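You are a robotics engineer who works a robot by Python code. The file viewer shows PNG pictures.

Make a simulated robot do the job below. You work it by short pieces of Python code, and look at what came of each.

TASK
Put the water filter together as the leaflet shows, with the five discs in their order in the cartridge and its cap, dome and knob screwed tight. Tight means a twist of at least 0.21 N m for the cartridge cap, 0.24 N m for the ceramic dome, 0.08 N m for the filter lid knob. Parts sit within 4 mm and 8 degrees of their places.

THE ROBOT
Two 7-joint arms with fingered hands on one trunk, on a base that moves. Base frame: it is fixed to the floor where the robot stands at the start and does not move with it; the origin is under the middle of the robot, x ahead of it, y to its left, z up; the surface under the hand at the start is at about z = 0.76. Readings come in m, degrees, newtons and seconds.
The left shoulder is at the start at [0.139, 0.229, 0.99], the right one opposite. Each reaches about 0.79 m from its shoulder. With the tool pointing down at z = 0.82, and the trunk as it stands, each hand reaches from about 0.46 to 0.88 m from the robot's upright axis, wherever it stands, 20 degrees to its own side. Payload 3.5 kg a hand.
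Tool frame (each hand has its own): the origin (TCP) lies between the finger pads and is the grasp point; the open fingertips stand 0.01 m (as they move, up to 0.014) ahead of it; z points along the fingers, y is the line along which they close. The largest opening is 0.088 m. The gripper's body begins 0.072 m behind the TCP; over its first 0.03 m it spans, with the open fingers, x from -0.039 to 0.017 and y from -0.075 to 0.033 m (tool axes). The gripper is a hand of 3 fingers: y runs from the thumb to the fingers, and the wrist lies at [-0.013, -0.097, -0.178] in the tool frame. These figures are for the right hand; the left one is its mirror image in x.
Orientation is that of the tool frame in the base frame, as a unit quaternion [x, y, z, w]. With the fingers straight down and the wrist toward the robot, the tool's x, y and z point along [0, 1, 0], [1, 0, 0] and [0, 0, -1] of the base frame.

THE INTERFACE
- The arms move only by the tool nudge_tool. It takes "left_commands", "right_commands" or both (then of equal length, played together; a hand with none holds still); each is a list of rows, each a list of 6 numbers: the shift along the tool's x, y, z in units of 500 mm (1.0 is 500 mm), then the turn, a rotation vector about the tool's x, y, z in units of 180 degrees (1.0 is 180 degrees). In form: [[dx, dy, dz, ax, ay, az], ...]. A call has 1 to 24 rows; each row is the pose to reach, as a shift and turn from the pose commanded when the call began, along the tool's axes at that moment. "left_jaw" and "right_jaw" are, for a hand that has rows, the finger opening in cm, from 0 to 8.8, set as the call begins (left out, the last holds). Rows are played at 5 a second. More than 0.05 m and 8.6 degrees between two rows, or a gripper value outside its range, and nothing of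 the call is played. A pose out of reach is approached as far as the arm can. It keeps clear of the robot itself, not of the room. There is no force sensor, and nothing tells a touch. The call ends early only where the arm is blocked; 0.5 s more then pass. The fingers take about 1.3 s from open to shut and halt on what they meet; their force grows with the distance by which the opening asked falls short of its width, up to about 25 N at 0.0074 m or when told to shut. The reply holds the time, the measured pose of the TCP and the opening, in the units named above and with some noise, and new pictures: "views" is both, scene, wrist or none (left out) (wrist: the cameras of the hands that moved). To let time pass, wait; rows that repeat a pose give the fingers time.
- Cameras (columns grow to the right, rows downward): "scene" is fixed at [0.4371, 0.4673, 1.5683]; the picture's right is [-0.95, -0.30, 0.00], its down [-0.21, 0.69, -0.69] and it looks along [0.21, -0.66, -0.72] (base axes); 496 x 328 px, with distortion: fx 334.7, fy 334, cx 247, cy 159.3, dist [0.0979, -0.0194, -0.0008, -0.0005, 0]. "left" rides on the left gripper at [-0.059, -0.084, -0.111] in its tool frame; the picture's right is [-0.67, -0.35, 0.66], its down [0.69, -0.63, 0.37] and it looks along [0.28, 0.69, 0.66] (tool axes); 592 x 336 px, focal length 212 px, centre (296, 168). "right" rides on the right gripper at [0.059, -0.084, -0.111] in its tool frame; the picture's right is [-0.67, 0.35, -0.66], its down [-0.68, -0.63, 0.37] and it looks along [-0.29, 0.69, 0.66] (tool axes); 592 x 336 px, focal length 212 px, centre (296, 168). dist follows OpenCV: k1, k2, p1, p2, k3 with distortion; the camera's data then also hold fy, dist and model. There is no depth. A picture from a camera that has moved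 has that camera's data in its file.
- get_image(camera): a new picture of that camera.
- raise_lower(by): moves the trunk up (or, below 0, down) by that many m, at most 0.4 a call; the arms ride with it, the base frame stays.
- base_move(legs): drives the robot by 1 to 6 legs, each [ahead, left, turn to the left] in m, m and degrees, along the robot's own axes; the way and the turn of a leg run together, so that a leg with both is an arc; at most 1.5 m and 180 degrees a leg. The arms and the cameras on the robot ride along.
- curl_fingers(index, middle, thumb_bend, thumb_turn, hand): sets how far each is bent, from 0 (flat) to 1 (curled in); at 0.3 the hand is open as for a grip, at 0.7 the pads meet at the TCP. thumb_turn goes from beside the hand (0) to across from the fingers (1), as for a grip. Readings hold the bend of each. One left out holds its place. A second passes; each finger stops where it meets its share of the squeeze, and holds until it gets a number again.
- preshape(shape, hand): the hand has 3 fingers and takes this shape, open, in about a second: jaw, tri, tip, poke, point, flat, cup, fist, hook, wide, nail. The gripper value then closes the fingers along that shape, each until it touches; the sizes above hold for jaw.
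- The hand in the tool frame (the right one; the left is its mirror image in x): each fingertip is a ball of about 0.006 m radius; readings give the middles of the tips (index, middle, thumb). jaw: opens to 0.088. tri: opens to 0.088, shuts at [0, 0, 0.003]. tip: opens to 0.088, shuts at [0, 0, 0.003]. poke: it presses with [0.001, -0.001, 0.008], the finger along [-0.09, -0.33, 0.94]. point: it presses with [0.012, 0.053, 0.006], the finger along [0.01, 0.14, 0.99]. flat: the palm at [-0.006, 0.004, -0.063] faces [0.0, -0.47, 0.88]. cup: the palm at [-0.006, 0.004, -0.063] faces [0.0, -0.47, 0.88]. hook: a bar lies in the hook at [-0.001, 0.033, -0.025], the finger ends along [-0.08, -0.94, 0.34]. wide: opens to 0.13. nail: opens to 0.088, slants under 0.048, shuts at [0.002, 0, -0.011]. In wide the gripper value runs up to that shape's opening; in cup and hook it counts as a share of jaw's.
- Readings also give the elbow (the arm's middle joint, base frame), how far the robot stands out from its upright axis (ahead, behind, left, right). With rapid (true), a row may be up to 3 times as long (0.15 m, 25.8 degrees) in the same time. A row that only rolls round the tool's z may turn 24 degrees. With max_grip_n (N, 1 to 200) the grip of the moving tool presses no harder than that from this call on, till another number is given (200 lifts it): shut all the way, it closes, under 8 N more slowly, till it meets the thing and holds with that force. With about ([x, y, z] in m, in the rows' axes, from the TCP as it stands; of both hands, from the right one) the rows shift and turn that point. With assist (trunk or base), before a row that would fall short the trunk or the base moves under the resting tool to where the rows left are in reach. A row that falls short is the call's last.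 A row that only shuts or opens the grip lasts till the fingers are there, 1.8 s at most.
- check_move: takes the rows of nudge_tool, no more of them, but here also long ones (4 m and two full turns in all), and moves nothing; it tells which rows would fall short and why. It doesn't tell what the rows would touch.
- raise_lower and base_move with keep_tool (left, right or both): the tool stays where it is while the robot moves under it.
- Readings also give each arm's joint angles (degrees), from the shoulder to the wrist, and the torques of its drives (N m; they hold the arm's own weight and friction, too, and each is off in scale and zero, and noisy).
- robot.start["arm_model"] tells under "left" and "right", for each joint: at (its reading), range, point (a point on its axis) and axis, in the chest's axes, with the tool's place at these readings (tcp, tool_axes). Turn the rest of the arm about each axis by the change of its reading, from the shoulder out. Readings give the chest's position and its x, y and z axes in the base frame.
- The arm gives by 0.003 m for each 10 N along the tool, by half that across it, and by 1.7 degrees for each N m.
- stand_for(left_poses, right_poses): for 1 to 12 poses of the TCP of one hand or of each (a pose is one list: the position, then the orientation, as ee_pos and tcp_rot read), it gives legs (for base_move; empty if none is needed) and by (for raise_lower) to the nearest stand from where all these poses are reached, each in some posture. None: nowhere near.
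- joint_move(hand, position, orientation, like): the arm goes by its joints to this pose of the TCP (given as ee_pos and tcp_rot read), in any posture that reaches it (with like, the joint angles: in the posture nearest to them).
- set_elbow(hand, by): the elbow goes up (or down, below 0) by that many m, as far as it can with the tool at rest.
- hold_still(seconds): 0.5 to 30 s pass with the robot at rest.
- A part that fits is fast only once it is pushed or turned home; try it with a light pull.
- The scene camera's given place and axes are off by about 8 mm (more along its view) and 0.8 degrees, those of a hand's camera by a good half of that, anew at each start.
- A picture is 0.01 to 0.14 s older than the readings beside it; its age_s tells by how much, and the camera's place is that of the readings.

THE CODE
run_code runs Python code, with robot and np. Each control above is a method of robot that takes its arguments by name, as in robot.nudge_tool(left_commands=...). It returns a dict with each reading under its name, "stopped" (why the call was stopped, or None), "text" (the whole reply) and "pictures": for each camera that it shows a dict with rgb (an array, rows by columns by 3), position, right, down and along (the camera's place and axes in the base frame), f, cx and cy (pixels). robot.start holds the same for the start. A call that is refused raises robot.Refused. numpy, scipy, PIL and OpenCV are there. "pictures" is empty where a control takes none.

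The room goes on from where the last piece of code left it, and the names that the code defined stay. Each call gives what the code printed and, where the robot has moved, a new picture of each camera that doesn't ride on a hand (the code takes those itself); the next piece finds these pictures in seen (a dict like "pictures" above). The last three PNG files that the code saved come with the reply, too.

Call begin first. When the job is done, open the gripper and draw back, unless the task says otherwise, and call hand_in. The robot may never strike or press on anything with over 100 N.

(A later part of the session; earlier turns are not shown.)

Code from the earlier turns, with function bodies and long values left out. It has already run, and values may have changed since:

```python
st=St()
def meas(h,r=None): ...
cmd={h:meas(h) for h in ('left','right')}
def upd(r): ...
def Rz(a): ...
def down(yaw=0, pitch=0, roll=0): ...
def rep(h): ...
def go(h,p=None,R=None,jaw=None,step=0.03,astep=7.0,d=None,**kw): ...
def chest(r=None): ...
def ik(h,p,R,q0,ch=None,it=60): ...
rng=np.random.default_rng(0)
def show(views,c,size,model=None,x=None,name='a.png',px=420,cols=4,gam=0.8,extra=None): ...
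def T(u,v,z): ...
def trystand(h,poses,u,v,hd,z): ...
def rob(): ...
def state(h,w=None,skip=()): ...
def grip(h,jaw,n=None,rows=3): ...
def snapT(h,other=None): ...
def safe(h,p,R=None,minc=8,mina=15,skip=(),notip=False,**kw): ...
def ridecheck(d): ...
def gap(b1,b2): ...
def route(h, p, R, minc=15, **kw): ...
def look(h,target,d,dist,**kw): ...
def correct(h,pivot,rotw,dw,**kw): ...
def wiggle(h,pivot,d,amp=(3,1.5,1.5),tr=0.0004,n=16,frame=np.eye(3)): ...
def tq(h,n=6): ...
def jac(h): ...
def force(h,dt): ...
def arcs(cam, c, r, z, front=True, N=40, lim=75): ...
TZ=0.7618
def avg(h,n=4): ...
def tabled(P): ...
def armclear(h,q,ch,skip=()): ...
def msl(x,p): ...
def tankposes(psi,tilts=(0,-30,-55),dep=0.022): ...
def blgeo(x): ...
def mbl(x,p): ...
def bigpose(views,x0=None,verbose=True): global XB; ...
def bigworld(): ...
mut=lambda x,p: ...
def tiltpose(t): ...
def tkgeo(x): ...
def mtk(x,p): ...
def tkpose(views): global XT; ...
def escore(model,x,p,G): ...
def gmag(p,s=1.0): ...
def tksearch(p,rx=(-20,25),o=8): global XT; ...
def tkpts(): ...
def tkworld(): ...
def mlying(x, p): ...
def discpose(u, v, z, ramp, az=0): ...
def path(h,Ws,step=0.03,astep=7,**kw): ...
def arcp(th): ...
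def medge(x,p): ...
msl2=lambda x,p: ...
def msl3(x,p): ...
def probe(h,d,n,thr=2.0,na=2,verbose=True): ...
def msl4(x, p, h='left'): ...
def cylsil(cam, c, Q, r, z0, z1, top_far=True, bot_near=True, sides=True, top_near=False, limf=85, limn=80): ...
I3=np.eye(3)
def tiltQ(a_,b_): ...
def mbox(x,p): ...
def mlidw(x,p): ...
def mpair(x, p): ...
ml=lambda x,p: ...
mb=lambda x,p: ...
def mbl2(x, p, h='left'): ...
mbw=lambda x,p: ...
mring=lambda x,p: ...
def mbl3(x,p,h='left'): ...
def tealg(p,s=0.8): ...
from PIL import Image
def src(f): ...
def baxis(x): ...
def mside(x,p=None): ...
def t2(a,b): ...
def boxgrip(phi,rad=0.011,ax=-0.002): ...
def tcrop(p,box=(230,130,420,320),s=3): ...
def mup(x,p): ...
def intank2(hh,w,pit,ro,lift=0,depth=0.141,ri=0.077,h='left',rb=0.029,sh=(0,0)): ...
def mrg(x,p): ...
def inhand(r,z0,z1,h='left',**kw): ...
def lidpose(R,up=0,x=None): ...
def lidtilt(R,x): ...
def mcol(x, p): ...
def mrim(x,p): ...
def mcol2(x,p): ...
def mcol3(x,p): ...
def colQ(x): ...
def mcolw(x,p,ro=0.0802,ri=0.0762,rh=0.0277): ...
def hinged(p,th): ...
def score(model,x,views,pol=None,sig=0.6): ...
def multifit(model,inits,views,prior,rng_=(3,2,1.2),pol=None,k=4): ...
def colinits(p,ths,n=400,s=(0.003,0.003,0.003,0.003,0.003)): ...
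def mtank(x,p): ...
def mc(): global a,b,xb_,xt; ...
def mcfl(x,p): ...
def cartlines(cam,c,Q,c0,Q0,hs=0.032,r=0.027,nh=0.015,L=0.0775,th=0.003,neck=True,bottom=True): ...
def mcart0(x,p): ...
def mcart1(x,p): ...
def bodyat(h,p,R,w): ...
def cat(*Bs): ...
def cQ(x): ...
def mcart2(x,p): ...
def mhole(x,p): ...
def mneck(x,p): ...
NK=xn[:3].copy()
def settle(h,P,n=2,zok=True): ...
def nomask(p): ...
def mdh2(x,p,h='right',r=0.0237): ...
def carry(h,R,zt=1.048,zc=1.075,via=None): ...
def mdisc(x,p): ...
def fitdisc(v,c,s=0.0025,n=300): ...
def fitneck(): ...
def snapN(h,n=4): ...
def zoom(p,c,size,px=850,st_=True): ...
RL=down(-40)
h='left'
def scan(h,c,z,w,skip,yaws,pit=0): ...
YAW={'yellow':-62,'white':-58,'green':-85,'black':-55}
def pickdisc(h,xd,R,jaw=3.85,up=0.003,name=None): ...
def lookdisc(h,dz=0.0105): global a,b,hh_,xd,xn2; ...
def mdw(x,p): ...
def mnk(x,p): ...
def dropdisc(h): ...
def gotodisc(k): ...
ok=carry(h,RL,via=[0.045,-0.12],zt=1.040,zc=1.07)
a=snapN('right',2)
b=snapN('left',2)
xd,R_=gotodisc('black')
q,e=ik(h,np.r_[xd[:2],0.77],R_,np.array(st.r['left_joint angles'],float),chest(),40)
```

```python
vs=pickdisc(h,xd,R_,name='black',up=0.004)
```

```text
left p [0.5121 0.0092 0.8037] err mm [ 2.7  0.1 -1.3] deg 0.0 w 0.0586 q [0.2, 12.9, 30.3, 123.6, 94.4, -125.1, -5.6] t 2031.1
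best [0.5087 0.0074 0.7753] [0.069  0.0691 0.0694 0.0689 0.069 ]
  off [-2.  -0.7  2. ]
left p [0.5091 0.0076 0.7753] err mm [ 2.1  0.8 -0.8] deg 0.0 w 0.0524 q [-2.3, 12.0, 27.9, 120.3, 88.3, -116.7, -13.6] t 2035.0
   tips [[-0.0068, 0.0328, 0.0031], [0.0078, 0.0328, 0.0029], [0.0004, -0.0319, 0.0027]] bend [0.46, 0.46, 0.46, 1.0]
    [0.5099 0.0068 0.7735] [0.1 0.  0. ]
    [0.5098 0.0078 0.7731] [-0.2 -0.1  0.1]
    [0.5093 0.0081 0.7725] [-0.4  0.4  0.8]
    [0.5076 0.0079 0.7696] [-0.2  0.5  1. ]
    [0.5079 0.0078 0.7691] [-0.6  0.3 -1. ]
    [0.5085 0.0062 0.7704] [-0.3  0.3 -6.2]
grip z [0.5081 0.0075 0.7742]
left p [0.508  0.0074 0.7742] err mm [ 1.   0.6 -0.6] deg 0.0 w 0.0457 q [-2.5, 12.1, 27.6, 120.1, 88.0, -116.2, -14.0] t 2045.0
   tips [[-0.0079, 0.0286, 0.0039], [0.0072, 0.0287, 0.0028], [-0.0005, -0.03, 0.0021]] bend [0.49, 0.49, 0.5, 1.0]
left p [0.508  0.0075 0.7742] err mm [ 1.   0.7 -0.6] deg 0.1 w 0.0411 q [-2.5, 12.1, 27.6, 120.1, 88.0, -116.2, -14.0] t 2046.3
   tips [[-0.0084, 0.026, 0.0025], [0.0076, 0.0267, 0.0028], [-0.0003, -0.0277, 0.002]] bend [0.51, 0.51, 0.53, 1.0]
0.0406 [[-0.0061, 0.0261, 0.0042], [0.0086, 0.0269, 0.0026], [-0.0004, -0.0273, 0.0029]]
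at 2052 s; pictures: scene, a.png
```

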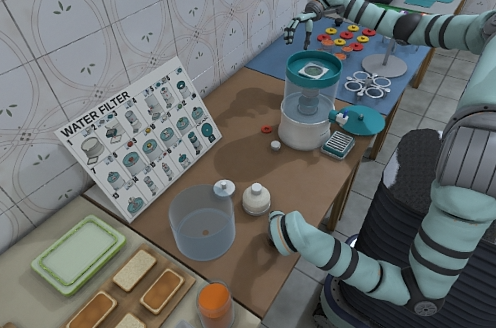

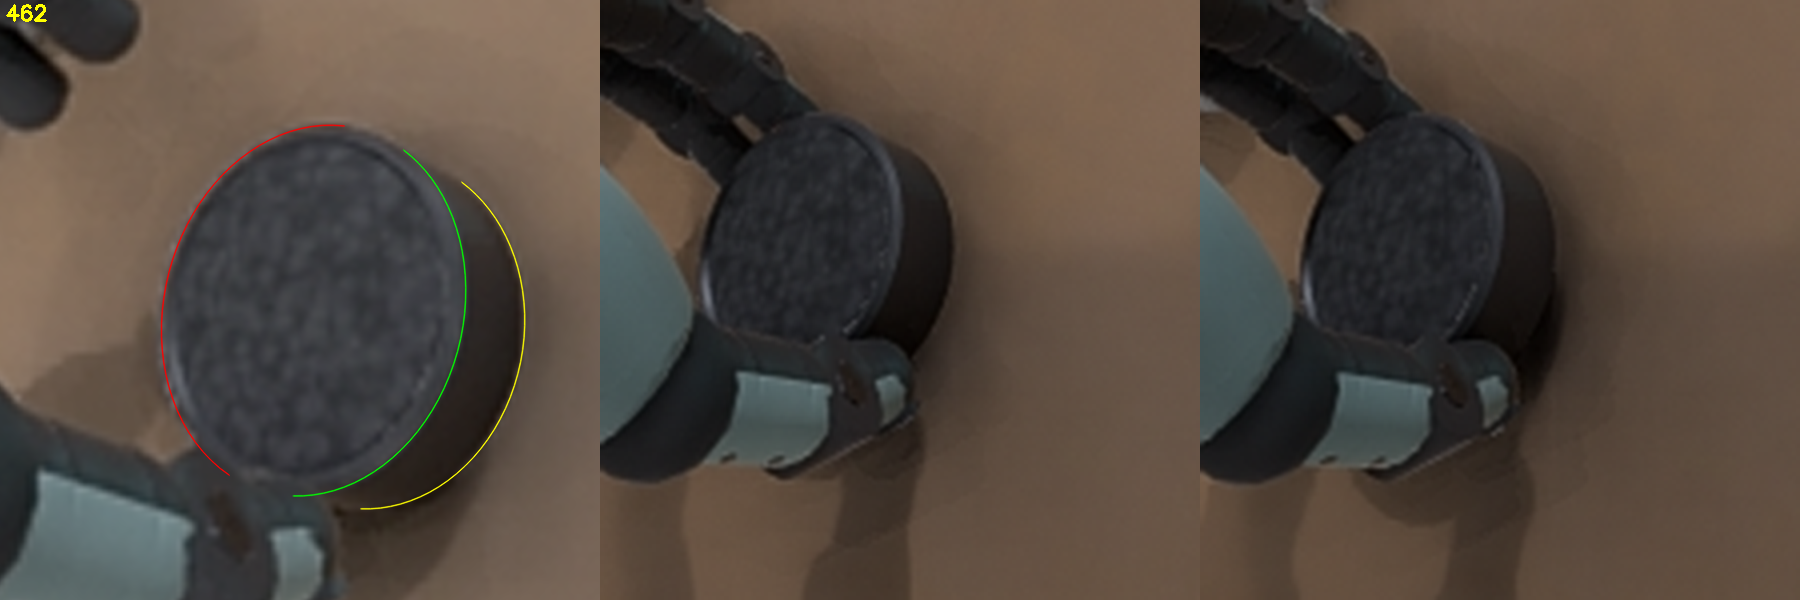

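```python
go(h,d=[0,0,0.085],step=0.02)
NK=np.array([0.5146,-0.4334,1.024])
ok=carry(h,RL,via=[0.04,-0.2],zt=1.040,zc=1.07); print(ok,st.r['left_grip_width'])
lookdisc(h,dz=0.012)
```

```text
left p [0.5085 0.007  0.866 ] err mm [ 1.5  0.2 -1.8] deg 0.2 w 0.0395 q [-1.1, 28.3, 27.0, 130.2, 104.3, -121.4, 9.2] t 2053.3
[(72, 'dome', 'tip'), (31, 'lower', 'tip'), (23, 'cfloor', 'tip')] [np.float64(0.326), np.float64(0.115), np.float64(0.105)]
left p [ 0.5142 -0.4336  1.0386] err mm [-0.4 -0.2 -1.4] deg 0.1 w 0.0404 q [80.7, 17.4, -45.0, 101.0, 86.2, -125.6, 100.0] t 2058.6
True 0.0404
best [ 0.5155 -0.4336  1.0276  0.0018  0.0001] [0.0735 0.0732 0.0738 0.0737 0.0731 0.0717]
fit [ 0.5144 -0.4337  1.0254] [(34, 0.36), (68, 0.15)]
to neck [1.1 0.1 2.2] to tcp [  1.8  -0.4 -11.2]
at 2060 s; pictures: scene, a.png
```

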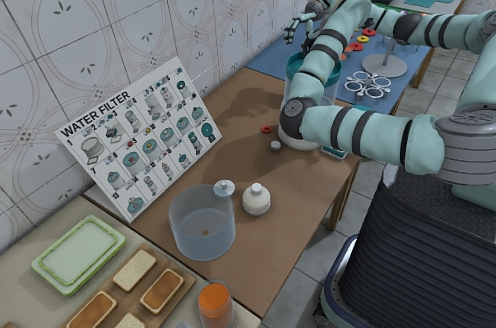

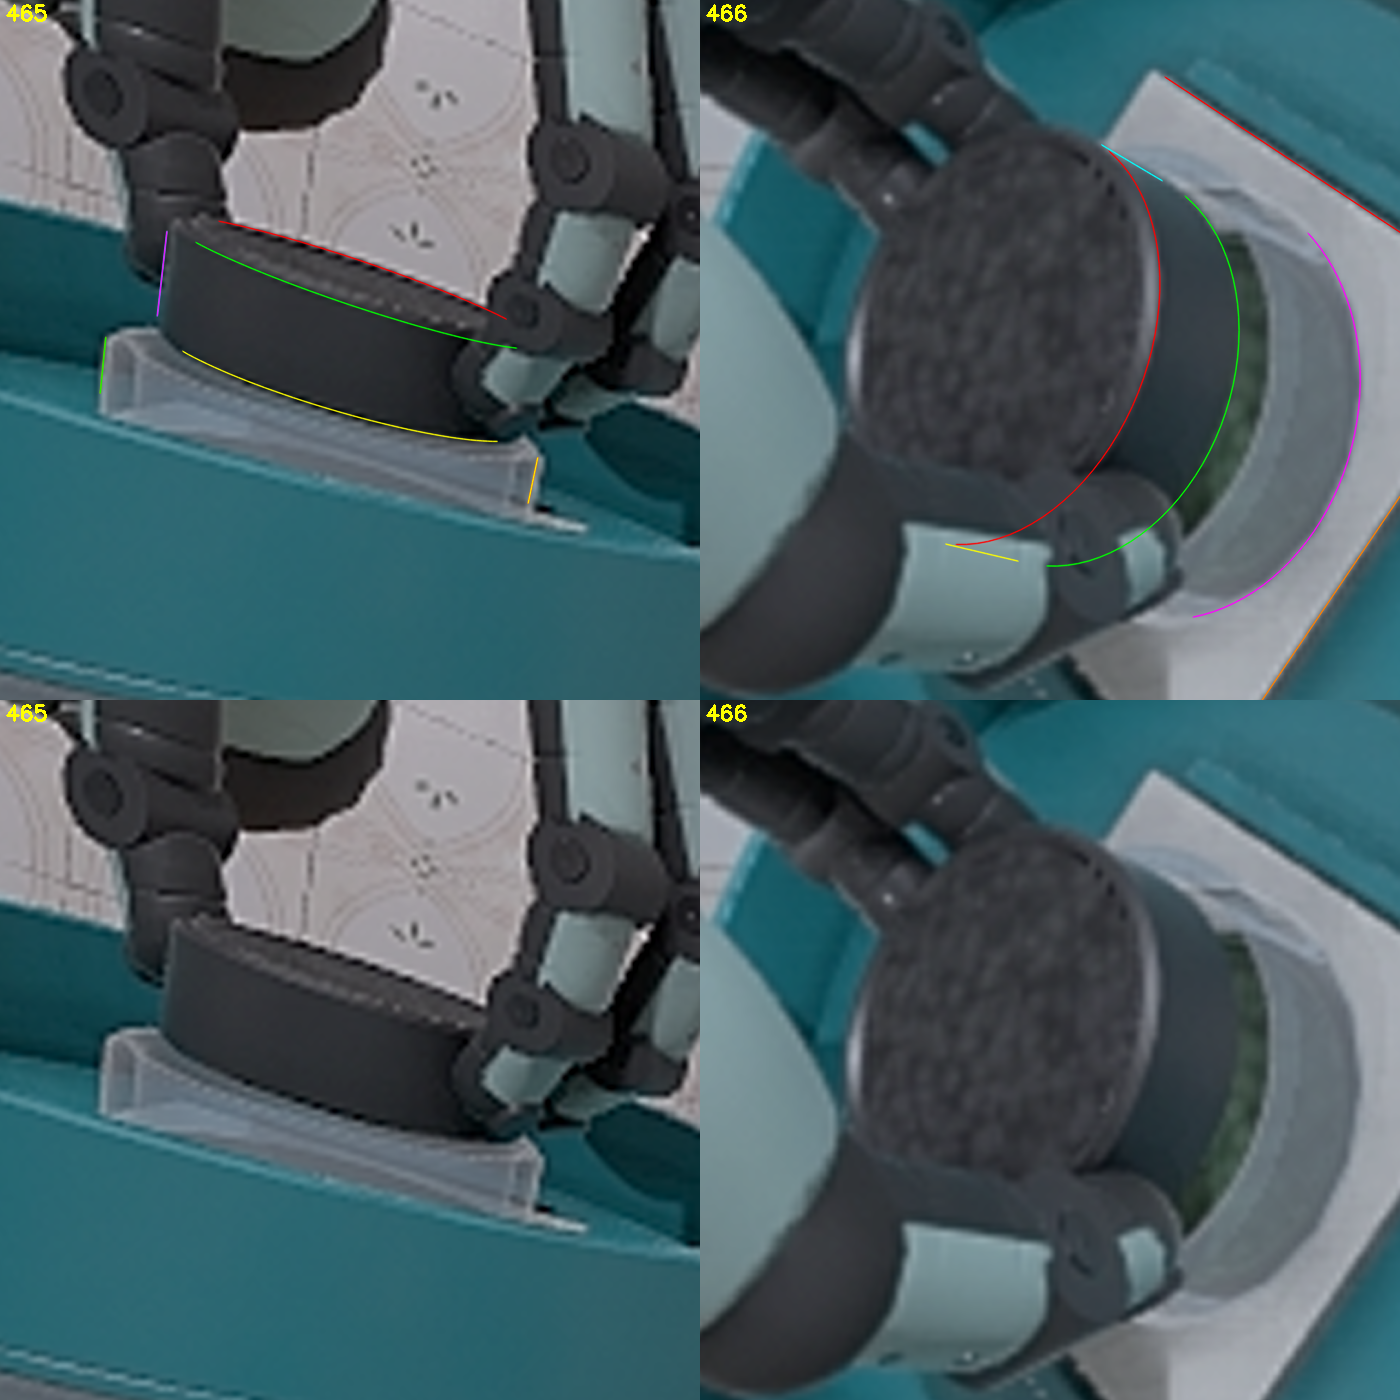

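```python
go(h,d=[-0.0019,0.0,-0.0012])
probe(h,[0,0,-0.001],7,thr=1.3,na=1)
a=snapN('right',2); b=snapN('left',2); show([a,b],NK+[0,0,0.005],0.065,name='b.png',px=850)
```

```text
left p [ 0.5124 -0.4317  1.0377] err mm [-0.3  1.7 -1.1] deg 0.2 w 0.0405 q [80.6, 17.6, -45.2, 101.7, 86.5, -126.0, 100.8] t 2060.9
  p [ 0.5125 -0.4318  1.0374] lag 0.8 F [ 0.3 -0.6 -0.8] w 0.0405
  p [ 0.5118 -0.4335  1.0357] lag 0.1 F [ 0.1 -0.1 -0.4] w 0.0405
  p [ 0.5121 -0.4337  1.0354] lag 0.8 F [ 0.2 -0.3 -0.4] w 0.0405
  p [ 0.5134 -0.4332  1.0342] lag 0.6 F [-0.   0.2  0.2] w 0.0405
  p [ 0.5137 -0.4328  1.0337] lag 1.1 F [ 0.   0.1 -0.8] w 0.0405
  p [ 0.5126 -0.4334  1.0339] lag 2.3 F [ 0.2  0.7 -2.6] w 0.0405
at 2070 s; pictures: scene, b.png
```

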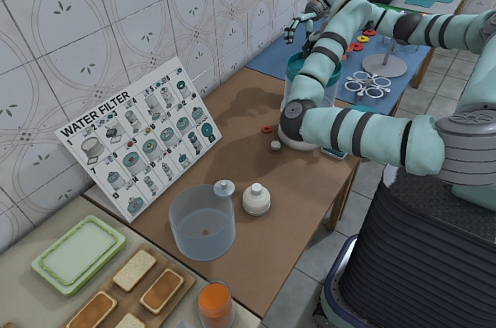

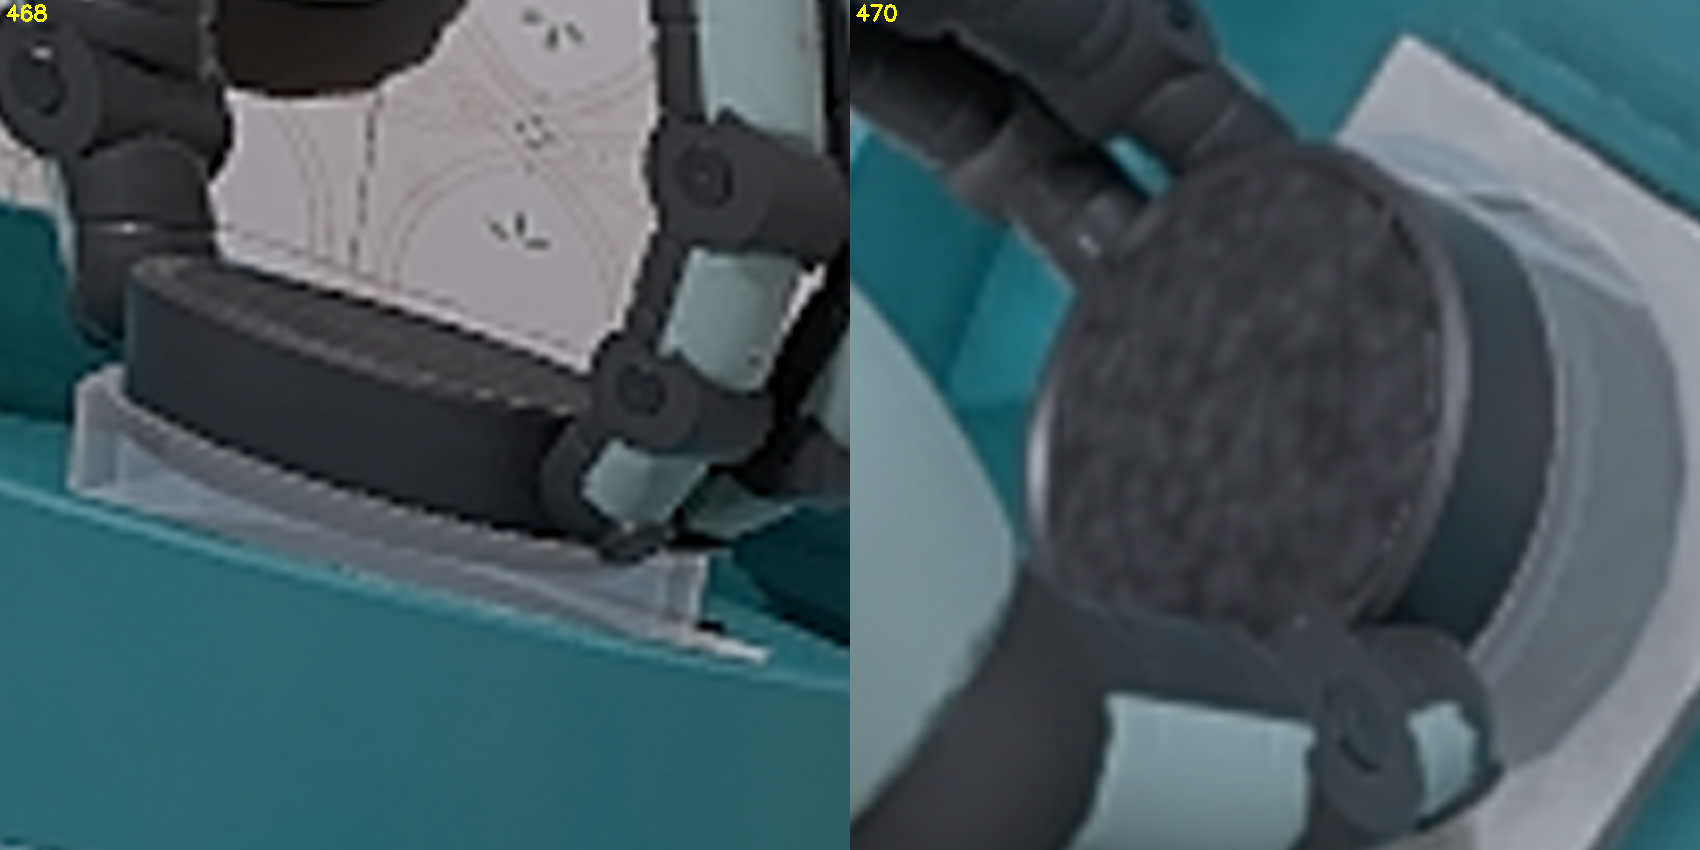

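```python
go(h,d=[0.0005,-0.0003,0.001],quiet=True); dropdisc(h)
Image.open('b.png').save('c.png')
b=snapT('left')
xs=multifit(lambda x,p:[arcs(p['position'],x[:2],0.0235,x[2],front=False,lim=75)],[np.r_[NK[:2],z] for z in np.arange(1.0,1.024,0.001)],[b],[0.001,0.001,0.005],k=3,rng_=(1.2,1))
XCAP=np.array([0.6984,-0.111,0.777])
assert route(h,XCAP+[-0.0,0,0.25],down(-60),jaw=7.8); assert safe(h,XCAP+[0,0,0.09],down(-60)); b1=snapT(h)
VP=[b1]
v=look(h,XCAP,T(0.7,0.6,-0.25),0.2,minc=25)
if v is not None: VP.append(v)
show(VP,XCAP,0.08,name='a.png',px=800)
```

```text
left p [ 0.5136 -0.4324  1.0333] err mm [ 0.4  1.3 -0.5] deg 0.1 w 0.0613 q [80.1, 17.4, -45.5, 101.6, 85.6, -125.3, 100.2] t 2072.1
   tips [[-0.0071, 0.0361, 0.0033], [0.0067, 0.0357, 0.002], [0.0, -0.0367, 0.0031]] bend [0.43, 0.43, 0.42, 0.99]
left p [ 0.5131 -0.4337  1.0735] err mm [-0.1  0.  -0.3] deg 0.1 w 0.0612 q [85.5, 18.2, -43.2, 99.9, 92.6, -129.1, 102.7] t 2073.4
best [ 0.5147 -0.4337  1.0182] [0.0781 0.0781 0.0782]
left p [ 0.6985 -0.1115  1.0263] err mm [ 0.1 -0.5 -0.7] deg 0.2 w 0.0786 q [50.9, 46.9, -1.2, 93.7, 107.1, -118.1, 25.0] t 2079.2
left p [ 0.6992 -0.111   0.8659] err mm [ 0.8  0.  -1.1] deg 0.1 w 0.0786 q [35.2, 32.3, 3.1, 89.9, 84.8, -103.1, 2.0] t 2080.8
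view [0.6939 0.0233 0.8491] [ 24.  21. -34. 105. -14. -81.   7.] clear 58 gap 336
left p [ 0.6712 -0.1801  0.8477] err mm [ 0.8  0.5 -1.4] deg 0.4 w 0.0786 q [24.9, 23.0, -35.3, 105.2, -13.6, -81.4, 9.7] t 2084.4
at 2085 s; pictures: scene, b.png, c.png, a.png
```

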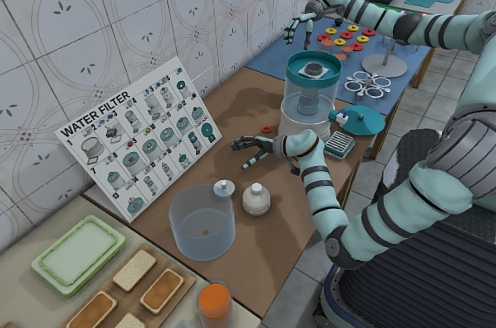

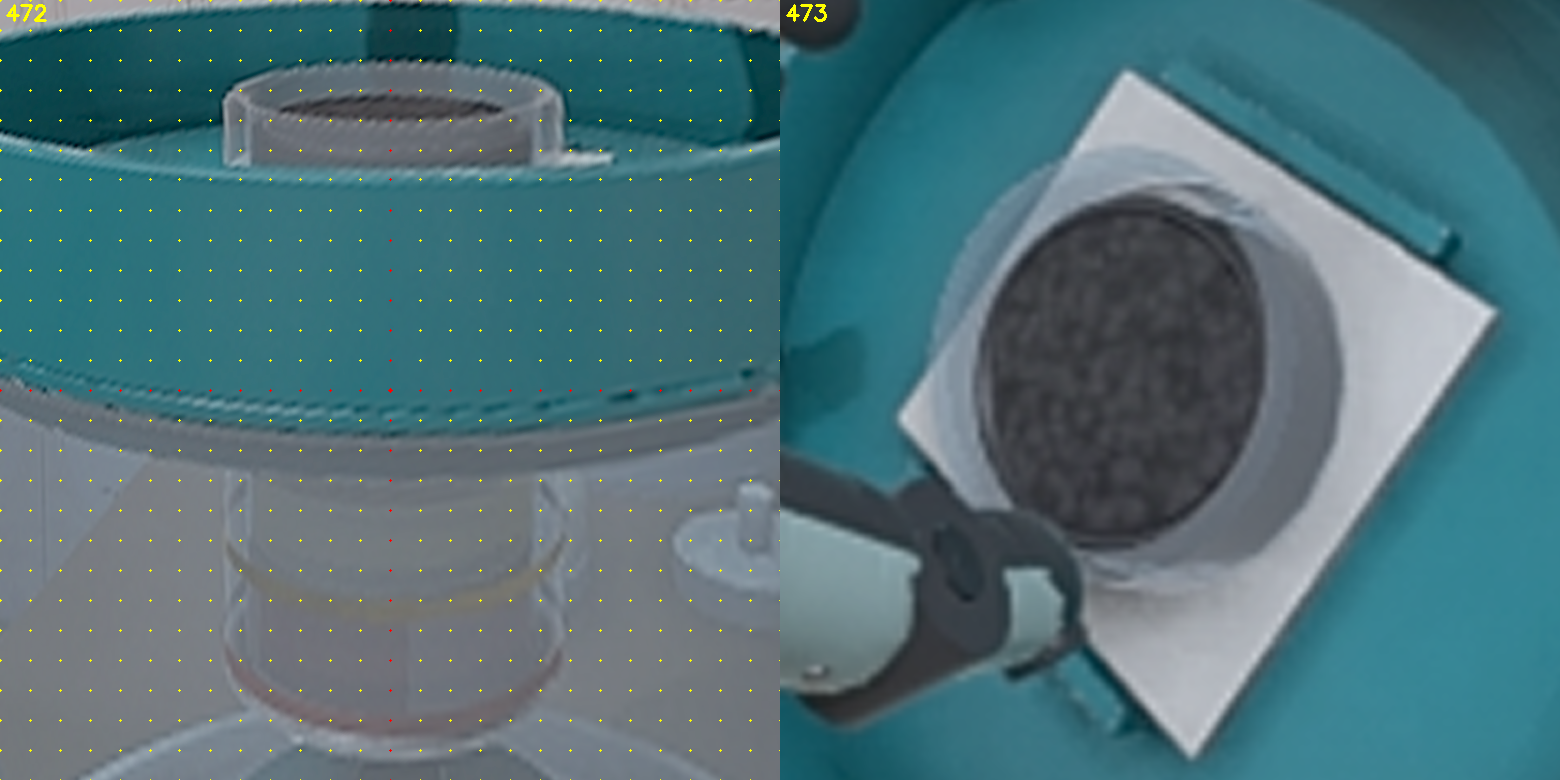

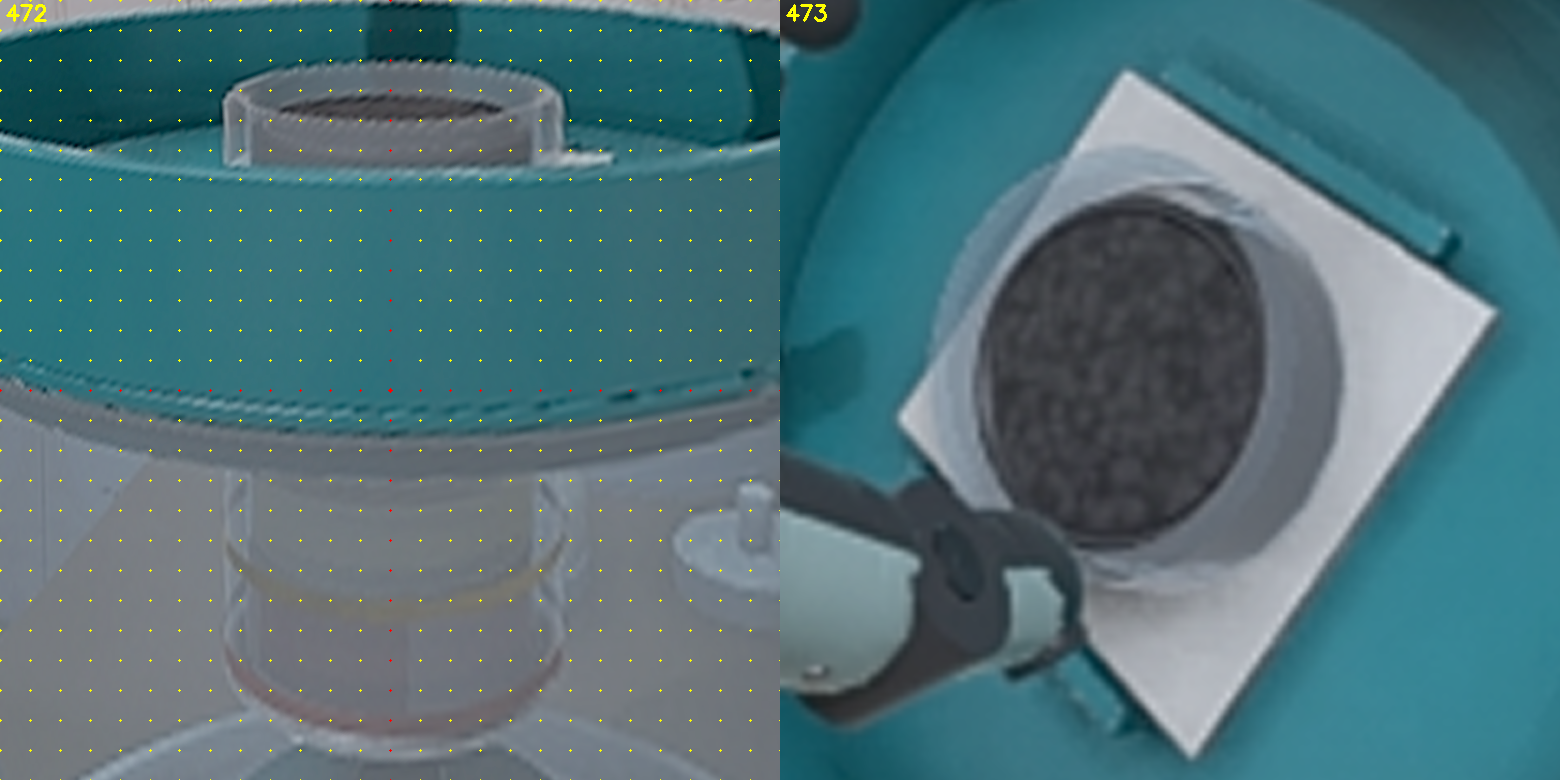

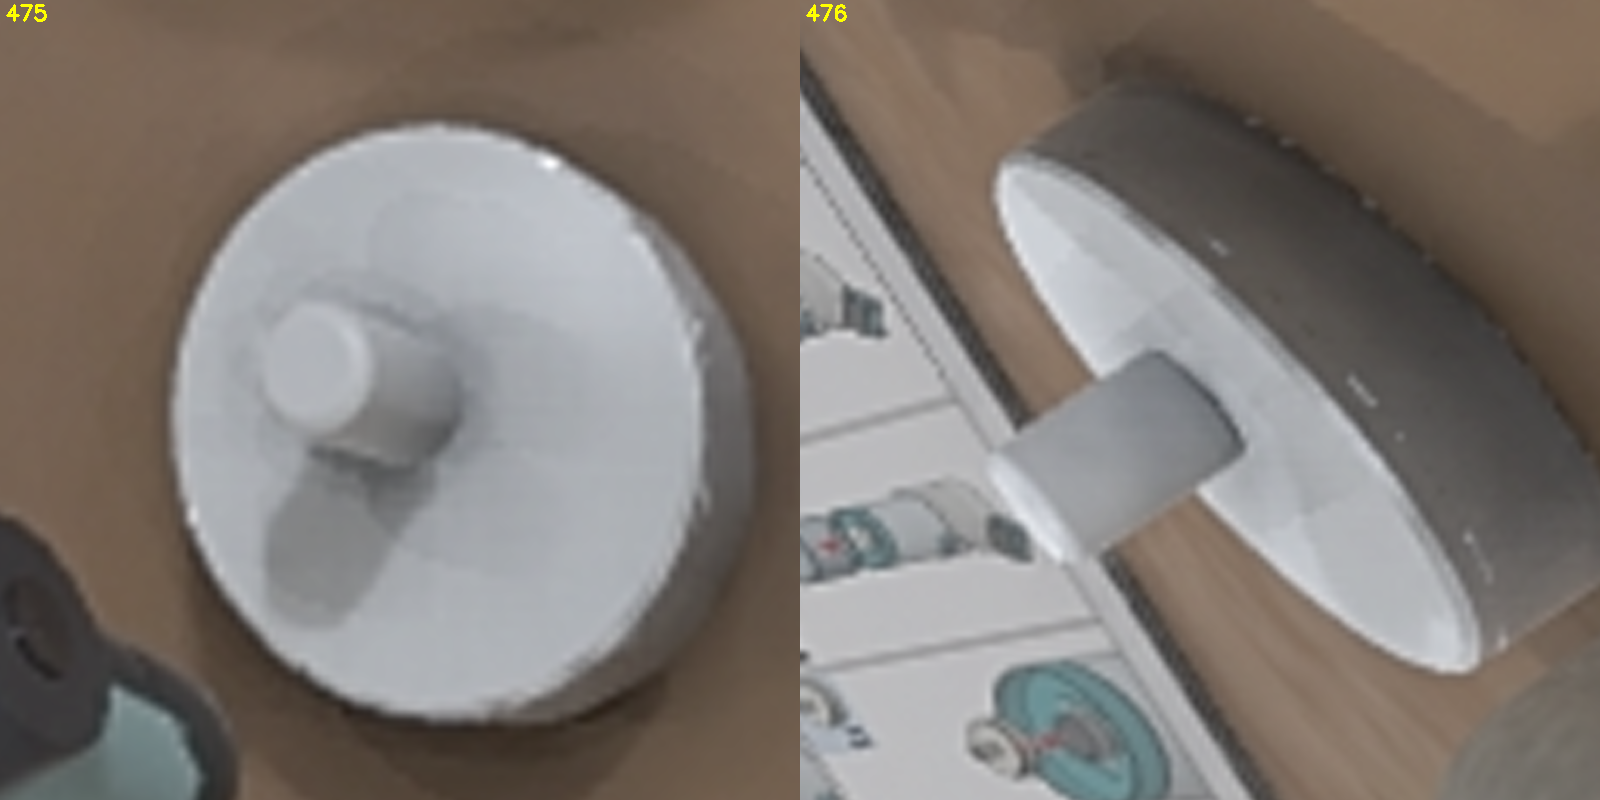

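```python
def mcap0(x,p):
    cam=p['position']; c=np.r_[x[:2],0]
    return cylsil(cam,c,I3,x[3],TZ,x[2],top_near=True,limn=70)+cylsil(cam,c,I3,x[4],x[2],x[5],top_near=True)
xcap=multifit(mcap0,[np.r_[XCAP[:2],0.777,0.0322,0.0065,0.794]+rng.normal(size=6)*[0.002,0.002,0.0007,0.0003,0.0003,0.001] for i in range(400)],VP,[0.005,0.005,0.003,0.002,0.002,0.004],k=5,rng_=(2,1.2,1))
show(VP,XCAP,0.09,mcap0,xcap,name='a.png',px=700)
scan(h,xcap,0.774,0.074,('cap',),(-110,-95,-80,-60,-40,-20,0))
```

```text
best [ 0.6974 -0.1111  0.777   0.0322  0.0065  0.7973] [0.0649 0.0648 0.0649 0.065  0.0649]
   -110 [(6, 'upper', 'flange'), (52, 'dome', 'knuckle')] e 0.000 [ 54  43 -39  48 127 -94 -64] (46, 'upper')
   -95 [(-1, 'upper', 'flange'), (50, 'dome', 'thumb')] e 0.000 [ 49  47 -38  60 121 -81 -52] (49, 'upper')
   -80 [(-5, 'upper', 'flange'), (44, 'dome', 'thumb')] e 0.000 [ 44  51 -39  69 111 -67 -37] (45, 'upper')
   -60 [(-3, 'upper', 'flange'), (32, 'dome', 'thumb')] e 0.000 [ 41  55 -41  80  93 -54 -10] (43, 'upper')
   -40 [(8, 'upper', 'flange'), (20, 'dome', 'thumb')] e 0.000 [ 39  56 -43  88  69 -52  27] (47, 'upper')
   -20 [(12, 'dome', 'thumb'), (24, 'upper', 'flange')] e 0.000 [ 39  55 -44  93  53 -63  63] (59, 'upper')
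   0 [(12, 'dome', 'thumb'), (36, 'domek', 'flange')] e 0.000 [ 42  52 -47  94  48 -80  92] (74, 'upper')
at 2085 s; pictures: a.png
```

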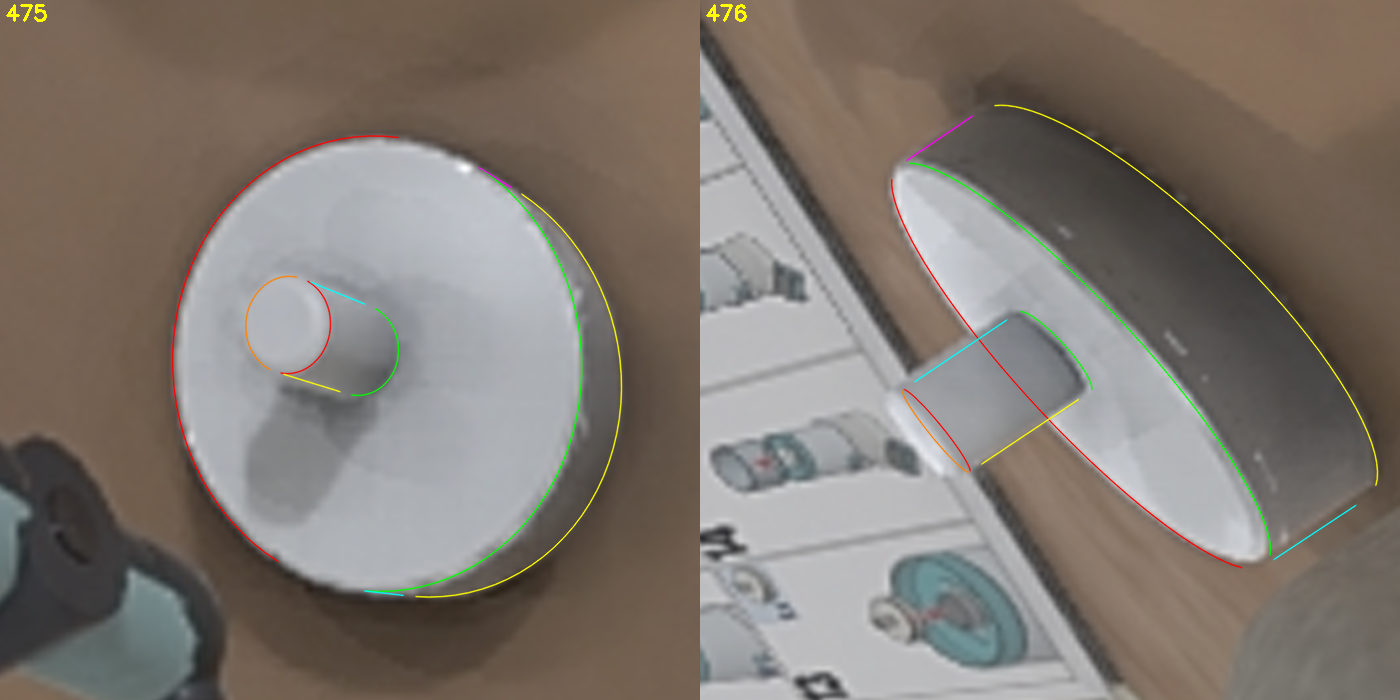

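```python
CC=np.array([0.5155,-0.4343,1.0295])
def holdpose(az,pit=28,z=1.0195,r=0.078): return np.r_[(CC+Rz(az)@np.array([r,0,0]))[:2],z],down(az+180,pit,0)
for ub,vb,zb in ((0.138,-0.25,1.20),(0.11,-0.25,1.22),(0.11,-0.28,1.24),(0.08,-0.28,1.20)):
    trystand('left',[(np.r_[xcap[:2],0.774],down(-25))]+[(NK,down(y)) for y in (0,-40,-80,-110)],ub,vb,-17.9,zb)
    trystand('right',[holdpose(az) for az in (-110,-130)],ub,vb,-17.9,zb)
for az in (-100,-115,-130,-145):
    pr,Rr=holdpose(az); Br=bodyat('right',pr,Rr,0.003)
    print(az,[round(gap(Br,bodyat('left',NK,down(y),0.072))*1000) for y in (10,0,-20,-40,-60,-80,-100)])
```

```text
(0.138, -0.25, -17.9, 1.2)  | ok  [ 35  54 -45  75  61 -44  34] (66, 'upper') | ok  [  69   15  -48  100   99 -164  157] (96, 'lower') | ok  [  59   18  -37  107   74 -125   85] (107, 'lower') | ok  [  58   22  -30  100   90 -107   34] (113, 'lower') | ok  [  62   20  -29   87  110 -112    3] (110, 'lower')
(0.138, -0.25, -17.9, 1.2)  | ok  [ 47  46 -31  95 132 -73 -33] (78, 'pole') | ok  [ 40  54 -33 117  99 -49  -7] (83, 'pole')
(0.11, -0.25, -17.9, 1.22)  | ok  [ 40  47 -47  60  66 -40  23] (70, 'upper') | ok  [  59    4  -36   92   67 -152  128] (94, 'lower') | ok  [  60   21  -40  100   69 -111   77] (119, 'lower') | ok  [ 60  24 -36  91  88 -95  25] (125, 'lower') | ok  [  65   21  -34   77  110 -102   -8] (121, 'lower')
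(0.11, -0.25, -17.9, 1.22)  | ok  [ 49  41 -32  84 133 -77 -39] (111, 'pole') | ok  [ 40  50 -34 108 102 -50 -15] (110, 'pole')
(0.11, -0.28, -17.9, 1.24)  | ok  [ 41  44 -47  48  76 -34   6] (75, 'upper') | ok  [  55   10  -38   96   66 -145  124] (101, 'lower') | ok  [  56   26  -41  102   68 -106   74] (124, 'lower') | ok  [ 57  29 -38  92  89 -90  20] (127, 'lower') | ok  [ 62  26 -37  77 112 -99 -13] (125, 'lower')
(0.11, -0.28, -17.9, 1.24)  | ok  [ 49  37 -34  81 129 -74 -41] (111, 'pole') | ok  [ 41  45 -38 105  96 -48 -14] (106, 'pole')
(0.08, -0.28, -17.9, 1.2)  | ok  [ 45  46 -44  50  77 -41   9] (72, 'upper') | ok  [  68   17  -42   92   78 -143  129] (106, 'lower') | ok  [  64   27  -39   97   74 -108   73] (121, 'lower') | ok  [ 64  28 -34  87  94 -96  20] (124, 'lower') | ok  [  69   24  -32   71  115 -106  -12] (118, 'lower')
(0.08, -0.28, -17.9, 1.2)  | ok  [ 56  37 -32  77 131 -78 -37] (105, 'pole') | ok  [ 48  45 -36 102 100 -52 -11] (96, 'pole')
-100 [41, 46, 47, 30, 15, 6, 5]
-115 [34, 39, 48, 43, 26, 11, 6]
-130 [24, 30, 41, 49, 38, 22, 8]
-145 [14, 20, 34, 43, 48, 34, 17]
at 2085 s; pictures: none, as the robot has not moved
```

```python
RP=down(-25)
print(route(h,T(0.68,0.10,1.0),down(-40),jaw=7.2))
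r=upd(robot.raise_lower(by=0.075,keep_tool='right')); print(r['stopped'],r['chest position'])
for k in cmd: cmd[k]=meas(k); rep(k)
print(ridecheck(T(-0.03,-0.10,0)))
r=upd(robot.base_move(legs=[[-0.03,-0.10,0]],keep_tool='right')); print(r['stopped'],np.round(rob(),3))
for k in cmd: cmd[k]=meas(k); rep(k); state(k)
print(route(h,np.r_[xcap[:2],0.95],RP)); print(safe(h,np.r_[xcap[:2],0.825],RP,step=0.02))
b=snapT(h)
def mcap1(x,p):
    cam=p['position']; c=np.r_[x[:2],0]
    return cylsil(cam,c,I3,0.0322,x[2]-0.015,x[2],top_near=True,limn=70)+cylsil(cam,c,I3,0.0065,x[2],x[2]+0.0215,top_near=True)
xc1=multifit(mcap1,[xcap[:3]+rng.normal(size=3)*[0.0015,0.0015,0.0003] for i in range(150)],[b],[0.005,0.005,0.0005],k=4,rng_=(1.5,1))
show([b],XCAP,0.14,mcap1,xc1,name='a.png',px=700); state(h)
```

```text
left p [ 0.6818 -0.1025  0.9983] err mm [ 2.3  0.7 -1.7] deg 0.3 w 0.0723 q [45.9, 23.0, 17.4, 106.5, 91.6, -146.3, 47.1] t 2087.6
True
None [0.0741, -0.2092, 1.2281]
left p [ 0.682  -0.1025  1.0741] err mm [0. 0. 0.] deg 0.0 w 0.0723 q [45.3, 60.1, -20.0, 101.1, 93.4, -92.9, 40.5] t 2089.4
right p [ 0.5927 -0.5798  1.004 ] err mm [0. 0. 0.] deg 0.0 w 0.0609 q [63.5, 31.4, -18.4, 24.9, 145.3, -105.3, -33.3] t 2089.4
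[('left', (173, 'lower', 'tip'), (220, 'orange')), ('right', (69, 'lower', 'tip'), (112, 'pole'))]
None [  0.125  -0.229 -17.5  ]
left p [ 0.651  -0.144   1.0744] err mm [0. 0. 0.] deg 0.0 w 0.0723 q [45.2, 60.1, -19.9, 101.2, 93.5, -93.0, 40.6] t 2091.6
clear [(212, 'upper', 'tip'), (224, 'lower', 'tip'), (229, 'domek', 'tip'), (231, 'cfloor', 'tip')] arm (241, 'orange') elbow [0.3511 0.2377 1.1437] chest z 1.2268
right p [ 0.5927 -0.5797  1.0054] err mm [0. 0. 0.] deg 0.0 w 0.0609 q [71.9, 24.8, -23.3, 10.9, 146.3, -102.2, -39.9] t 2091.6
clear [(69, 'lower', 'tip'), (72, 'cfloor', 'tip'), (124, 'neck', 'tip'), (135, 'stand', 'tip')] arm (173, 'lower') elbow [ 0.4567 -0.5175  1.1623] chest z 1.2268
left p [ 0.6973 -0.1115  0.9498] err mm [-0.1 -0.4 -0.2] deg 0.4 w 0.0723 q [36.5, 51.9, -22.6, 89.2, 70.4, -77.8, 40.3] t 2093.6
True
left p [ 0.6979 -0.1136  0.8248] err mm [ 0.5 -2.5 -0.2] deg 0.3 w 0.0723 q [31.6, 42.7, -26.6, 74.7, 57.9, -58.5, 28.4] t 2095.4
True
best [ 0.6985 -0.112   0.7765] [0.061  0.0609 0.0608 0.0608]
clear [(19, 'dome', 'tip'), (23, 'cap', 'tip'), (41, 'domek', 'thumb'), (54, 'table', 'tip')] arm (106, 'upper') elbow [0.3234 0.188  1.0382] chest z 1.2268
at 2096 s; pictures: scene, a.png
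```

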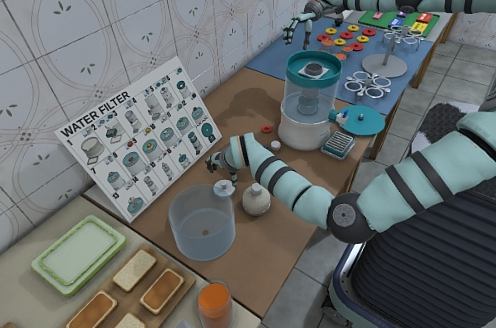

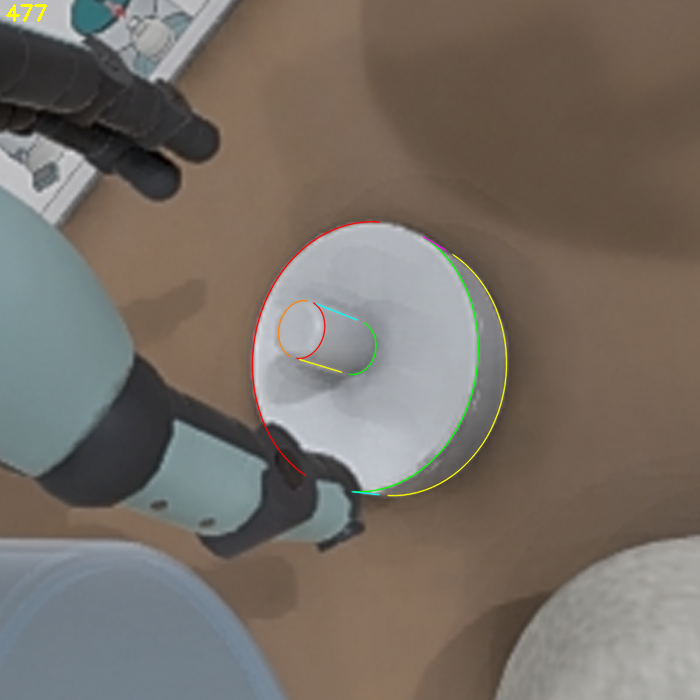

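```python
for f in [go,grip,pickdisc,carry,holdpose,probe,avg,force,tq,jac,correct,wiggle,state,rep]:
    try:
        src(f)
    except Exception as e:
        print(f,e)
print(state('left'));print(state('right'))
```

```text
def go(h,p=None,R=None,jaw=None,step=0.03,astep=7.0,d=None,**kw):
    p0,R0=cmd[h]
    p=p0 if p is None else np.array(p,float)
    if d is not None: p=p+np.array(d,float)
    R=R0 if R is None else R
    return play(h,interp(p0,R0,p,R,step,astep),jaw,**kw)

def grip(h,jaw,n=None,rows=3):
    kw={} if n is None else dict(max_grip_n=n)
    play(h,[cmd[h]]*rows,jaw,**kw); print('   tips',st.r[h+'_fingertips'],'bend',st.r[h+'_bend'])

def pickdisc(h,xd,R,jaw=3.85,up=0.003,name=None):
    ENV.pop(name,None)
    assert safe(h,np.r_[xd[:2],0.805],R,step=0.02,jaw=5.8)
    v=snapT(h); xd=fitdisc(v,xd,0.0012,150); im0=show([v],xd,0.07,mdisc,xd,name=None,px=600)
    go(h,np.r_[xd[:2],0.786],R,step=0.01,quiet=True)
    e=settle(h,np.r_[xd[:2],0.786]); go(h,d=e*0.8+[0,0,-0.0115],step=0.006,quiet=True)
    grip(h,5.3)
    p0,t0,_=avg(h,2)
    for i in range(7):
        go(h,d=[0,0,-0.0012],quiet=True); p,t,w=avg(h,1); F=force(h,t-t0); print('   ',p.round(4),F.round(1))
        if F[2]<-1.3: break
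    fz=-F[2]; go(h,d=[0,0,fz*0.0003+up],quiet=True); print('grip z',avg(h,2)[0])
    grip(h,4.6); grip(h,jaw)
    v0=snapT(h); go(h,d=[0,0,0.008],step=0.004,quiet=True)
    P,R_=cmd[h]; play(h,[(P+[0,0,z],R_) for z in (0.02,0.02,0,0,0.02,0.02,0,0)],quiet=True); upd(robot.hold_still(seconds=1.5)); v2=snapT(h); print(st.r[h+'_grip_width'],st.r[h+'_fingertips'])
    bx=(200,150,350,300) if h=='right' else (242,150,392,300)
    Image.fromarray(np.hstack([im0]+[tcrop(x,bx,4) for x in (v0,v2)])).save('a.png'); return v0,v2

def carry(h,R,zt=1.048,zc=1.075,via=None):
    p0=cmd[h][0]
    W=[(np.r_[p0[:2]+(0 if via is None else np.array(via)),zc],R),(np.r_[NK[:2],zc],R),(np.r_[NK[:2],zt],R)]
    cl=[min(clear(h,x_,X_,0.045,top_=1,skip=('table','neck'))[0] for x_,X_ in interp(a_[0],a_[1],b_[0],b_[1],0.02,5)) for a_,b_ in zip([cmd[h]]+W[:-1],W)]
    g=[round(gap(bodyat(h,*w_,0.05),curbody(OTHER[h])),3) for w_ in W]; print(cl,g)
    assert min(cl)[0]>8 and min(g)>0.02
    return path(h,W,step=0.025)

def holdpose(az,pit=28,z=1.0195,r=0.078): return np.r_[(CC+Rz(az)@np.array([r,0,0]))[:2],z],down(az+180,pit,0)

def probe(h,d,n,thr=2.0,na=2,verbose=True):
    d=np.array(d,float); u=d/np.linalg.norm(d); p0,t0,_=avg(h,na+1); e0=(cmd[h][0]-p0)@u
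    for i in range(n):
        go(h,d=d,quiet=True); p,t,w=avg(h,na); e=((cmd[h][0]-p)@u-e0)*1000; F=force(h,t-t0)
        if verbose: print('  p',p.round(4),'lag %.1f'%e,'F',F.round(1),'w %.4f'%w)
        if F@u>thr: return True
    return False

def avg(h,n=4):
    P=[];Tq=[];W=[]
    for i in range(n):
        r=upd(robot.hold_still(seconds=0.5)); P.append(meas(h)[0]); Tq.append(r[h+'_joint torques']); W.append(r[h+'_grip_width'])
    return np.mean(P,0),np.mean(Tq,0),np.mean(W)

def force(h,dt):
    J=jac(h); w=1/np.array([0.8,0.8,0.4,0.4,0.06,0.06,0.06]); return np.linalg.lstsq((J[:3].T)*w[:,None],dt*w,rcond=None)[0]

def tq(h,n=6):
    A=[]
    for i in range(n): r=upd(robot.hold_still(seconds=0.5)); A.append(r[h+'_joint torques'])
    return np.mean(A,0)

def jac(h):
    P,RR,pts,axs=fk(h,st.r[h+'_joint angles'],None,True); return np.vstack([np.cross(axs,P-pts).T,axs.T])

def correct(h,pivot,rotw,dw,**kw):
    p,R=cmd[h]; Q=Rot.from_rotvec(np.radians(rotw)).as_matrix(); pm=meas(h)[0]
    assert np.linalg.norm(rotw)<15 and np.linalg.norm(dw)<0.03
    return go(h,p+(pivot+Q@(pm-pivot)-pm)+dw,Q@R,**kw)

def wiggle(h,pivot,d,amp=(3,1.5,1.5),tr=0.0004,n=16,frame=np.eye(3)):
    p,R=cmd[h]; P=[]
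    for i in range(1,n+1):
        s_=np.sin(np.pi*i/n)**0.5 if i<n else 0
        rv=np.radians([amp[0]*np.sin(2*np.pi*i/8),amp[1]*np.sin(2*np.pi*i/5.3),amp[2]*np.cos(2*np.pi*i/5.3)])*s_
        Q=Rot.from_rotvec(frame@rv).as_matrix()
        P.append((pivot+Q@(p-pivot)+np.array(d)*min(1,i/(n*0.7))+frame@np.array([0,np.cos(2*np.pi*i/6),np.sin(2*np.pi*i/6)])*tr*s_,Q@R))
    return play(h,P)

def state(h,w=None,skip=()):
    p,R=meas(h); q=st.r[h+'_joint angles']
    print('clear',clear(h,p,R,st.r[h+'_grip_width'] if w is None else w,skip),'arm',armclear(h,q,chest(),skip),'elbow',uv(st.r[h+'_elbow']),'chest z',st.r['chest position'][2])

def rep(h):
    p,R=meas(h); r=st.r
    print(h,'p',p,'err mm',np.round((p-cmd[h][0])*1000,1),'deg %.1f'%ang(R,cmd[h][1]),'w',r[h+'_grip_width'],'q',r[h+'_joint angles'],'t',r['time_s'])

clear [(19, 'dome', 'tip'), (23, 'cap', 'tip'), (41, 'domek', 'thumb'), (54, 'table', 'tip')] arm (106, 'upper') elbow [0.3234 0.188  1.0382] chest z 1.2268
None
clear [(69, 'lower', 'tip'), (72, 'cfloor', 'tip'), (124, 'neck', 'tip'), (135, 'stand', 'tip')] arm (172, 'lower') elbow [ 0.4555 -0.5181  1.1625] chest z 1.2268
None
at 2096 s; pictures: none, as the robot has not moved
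```

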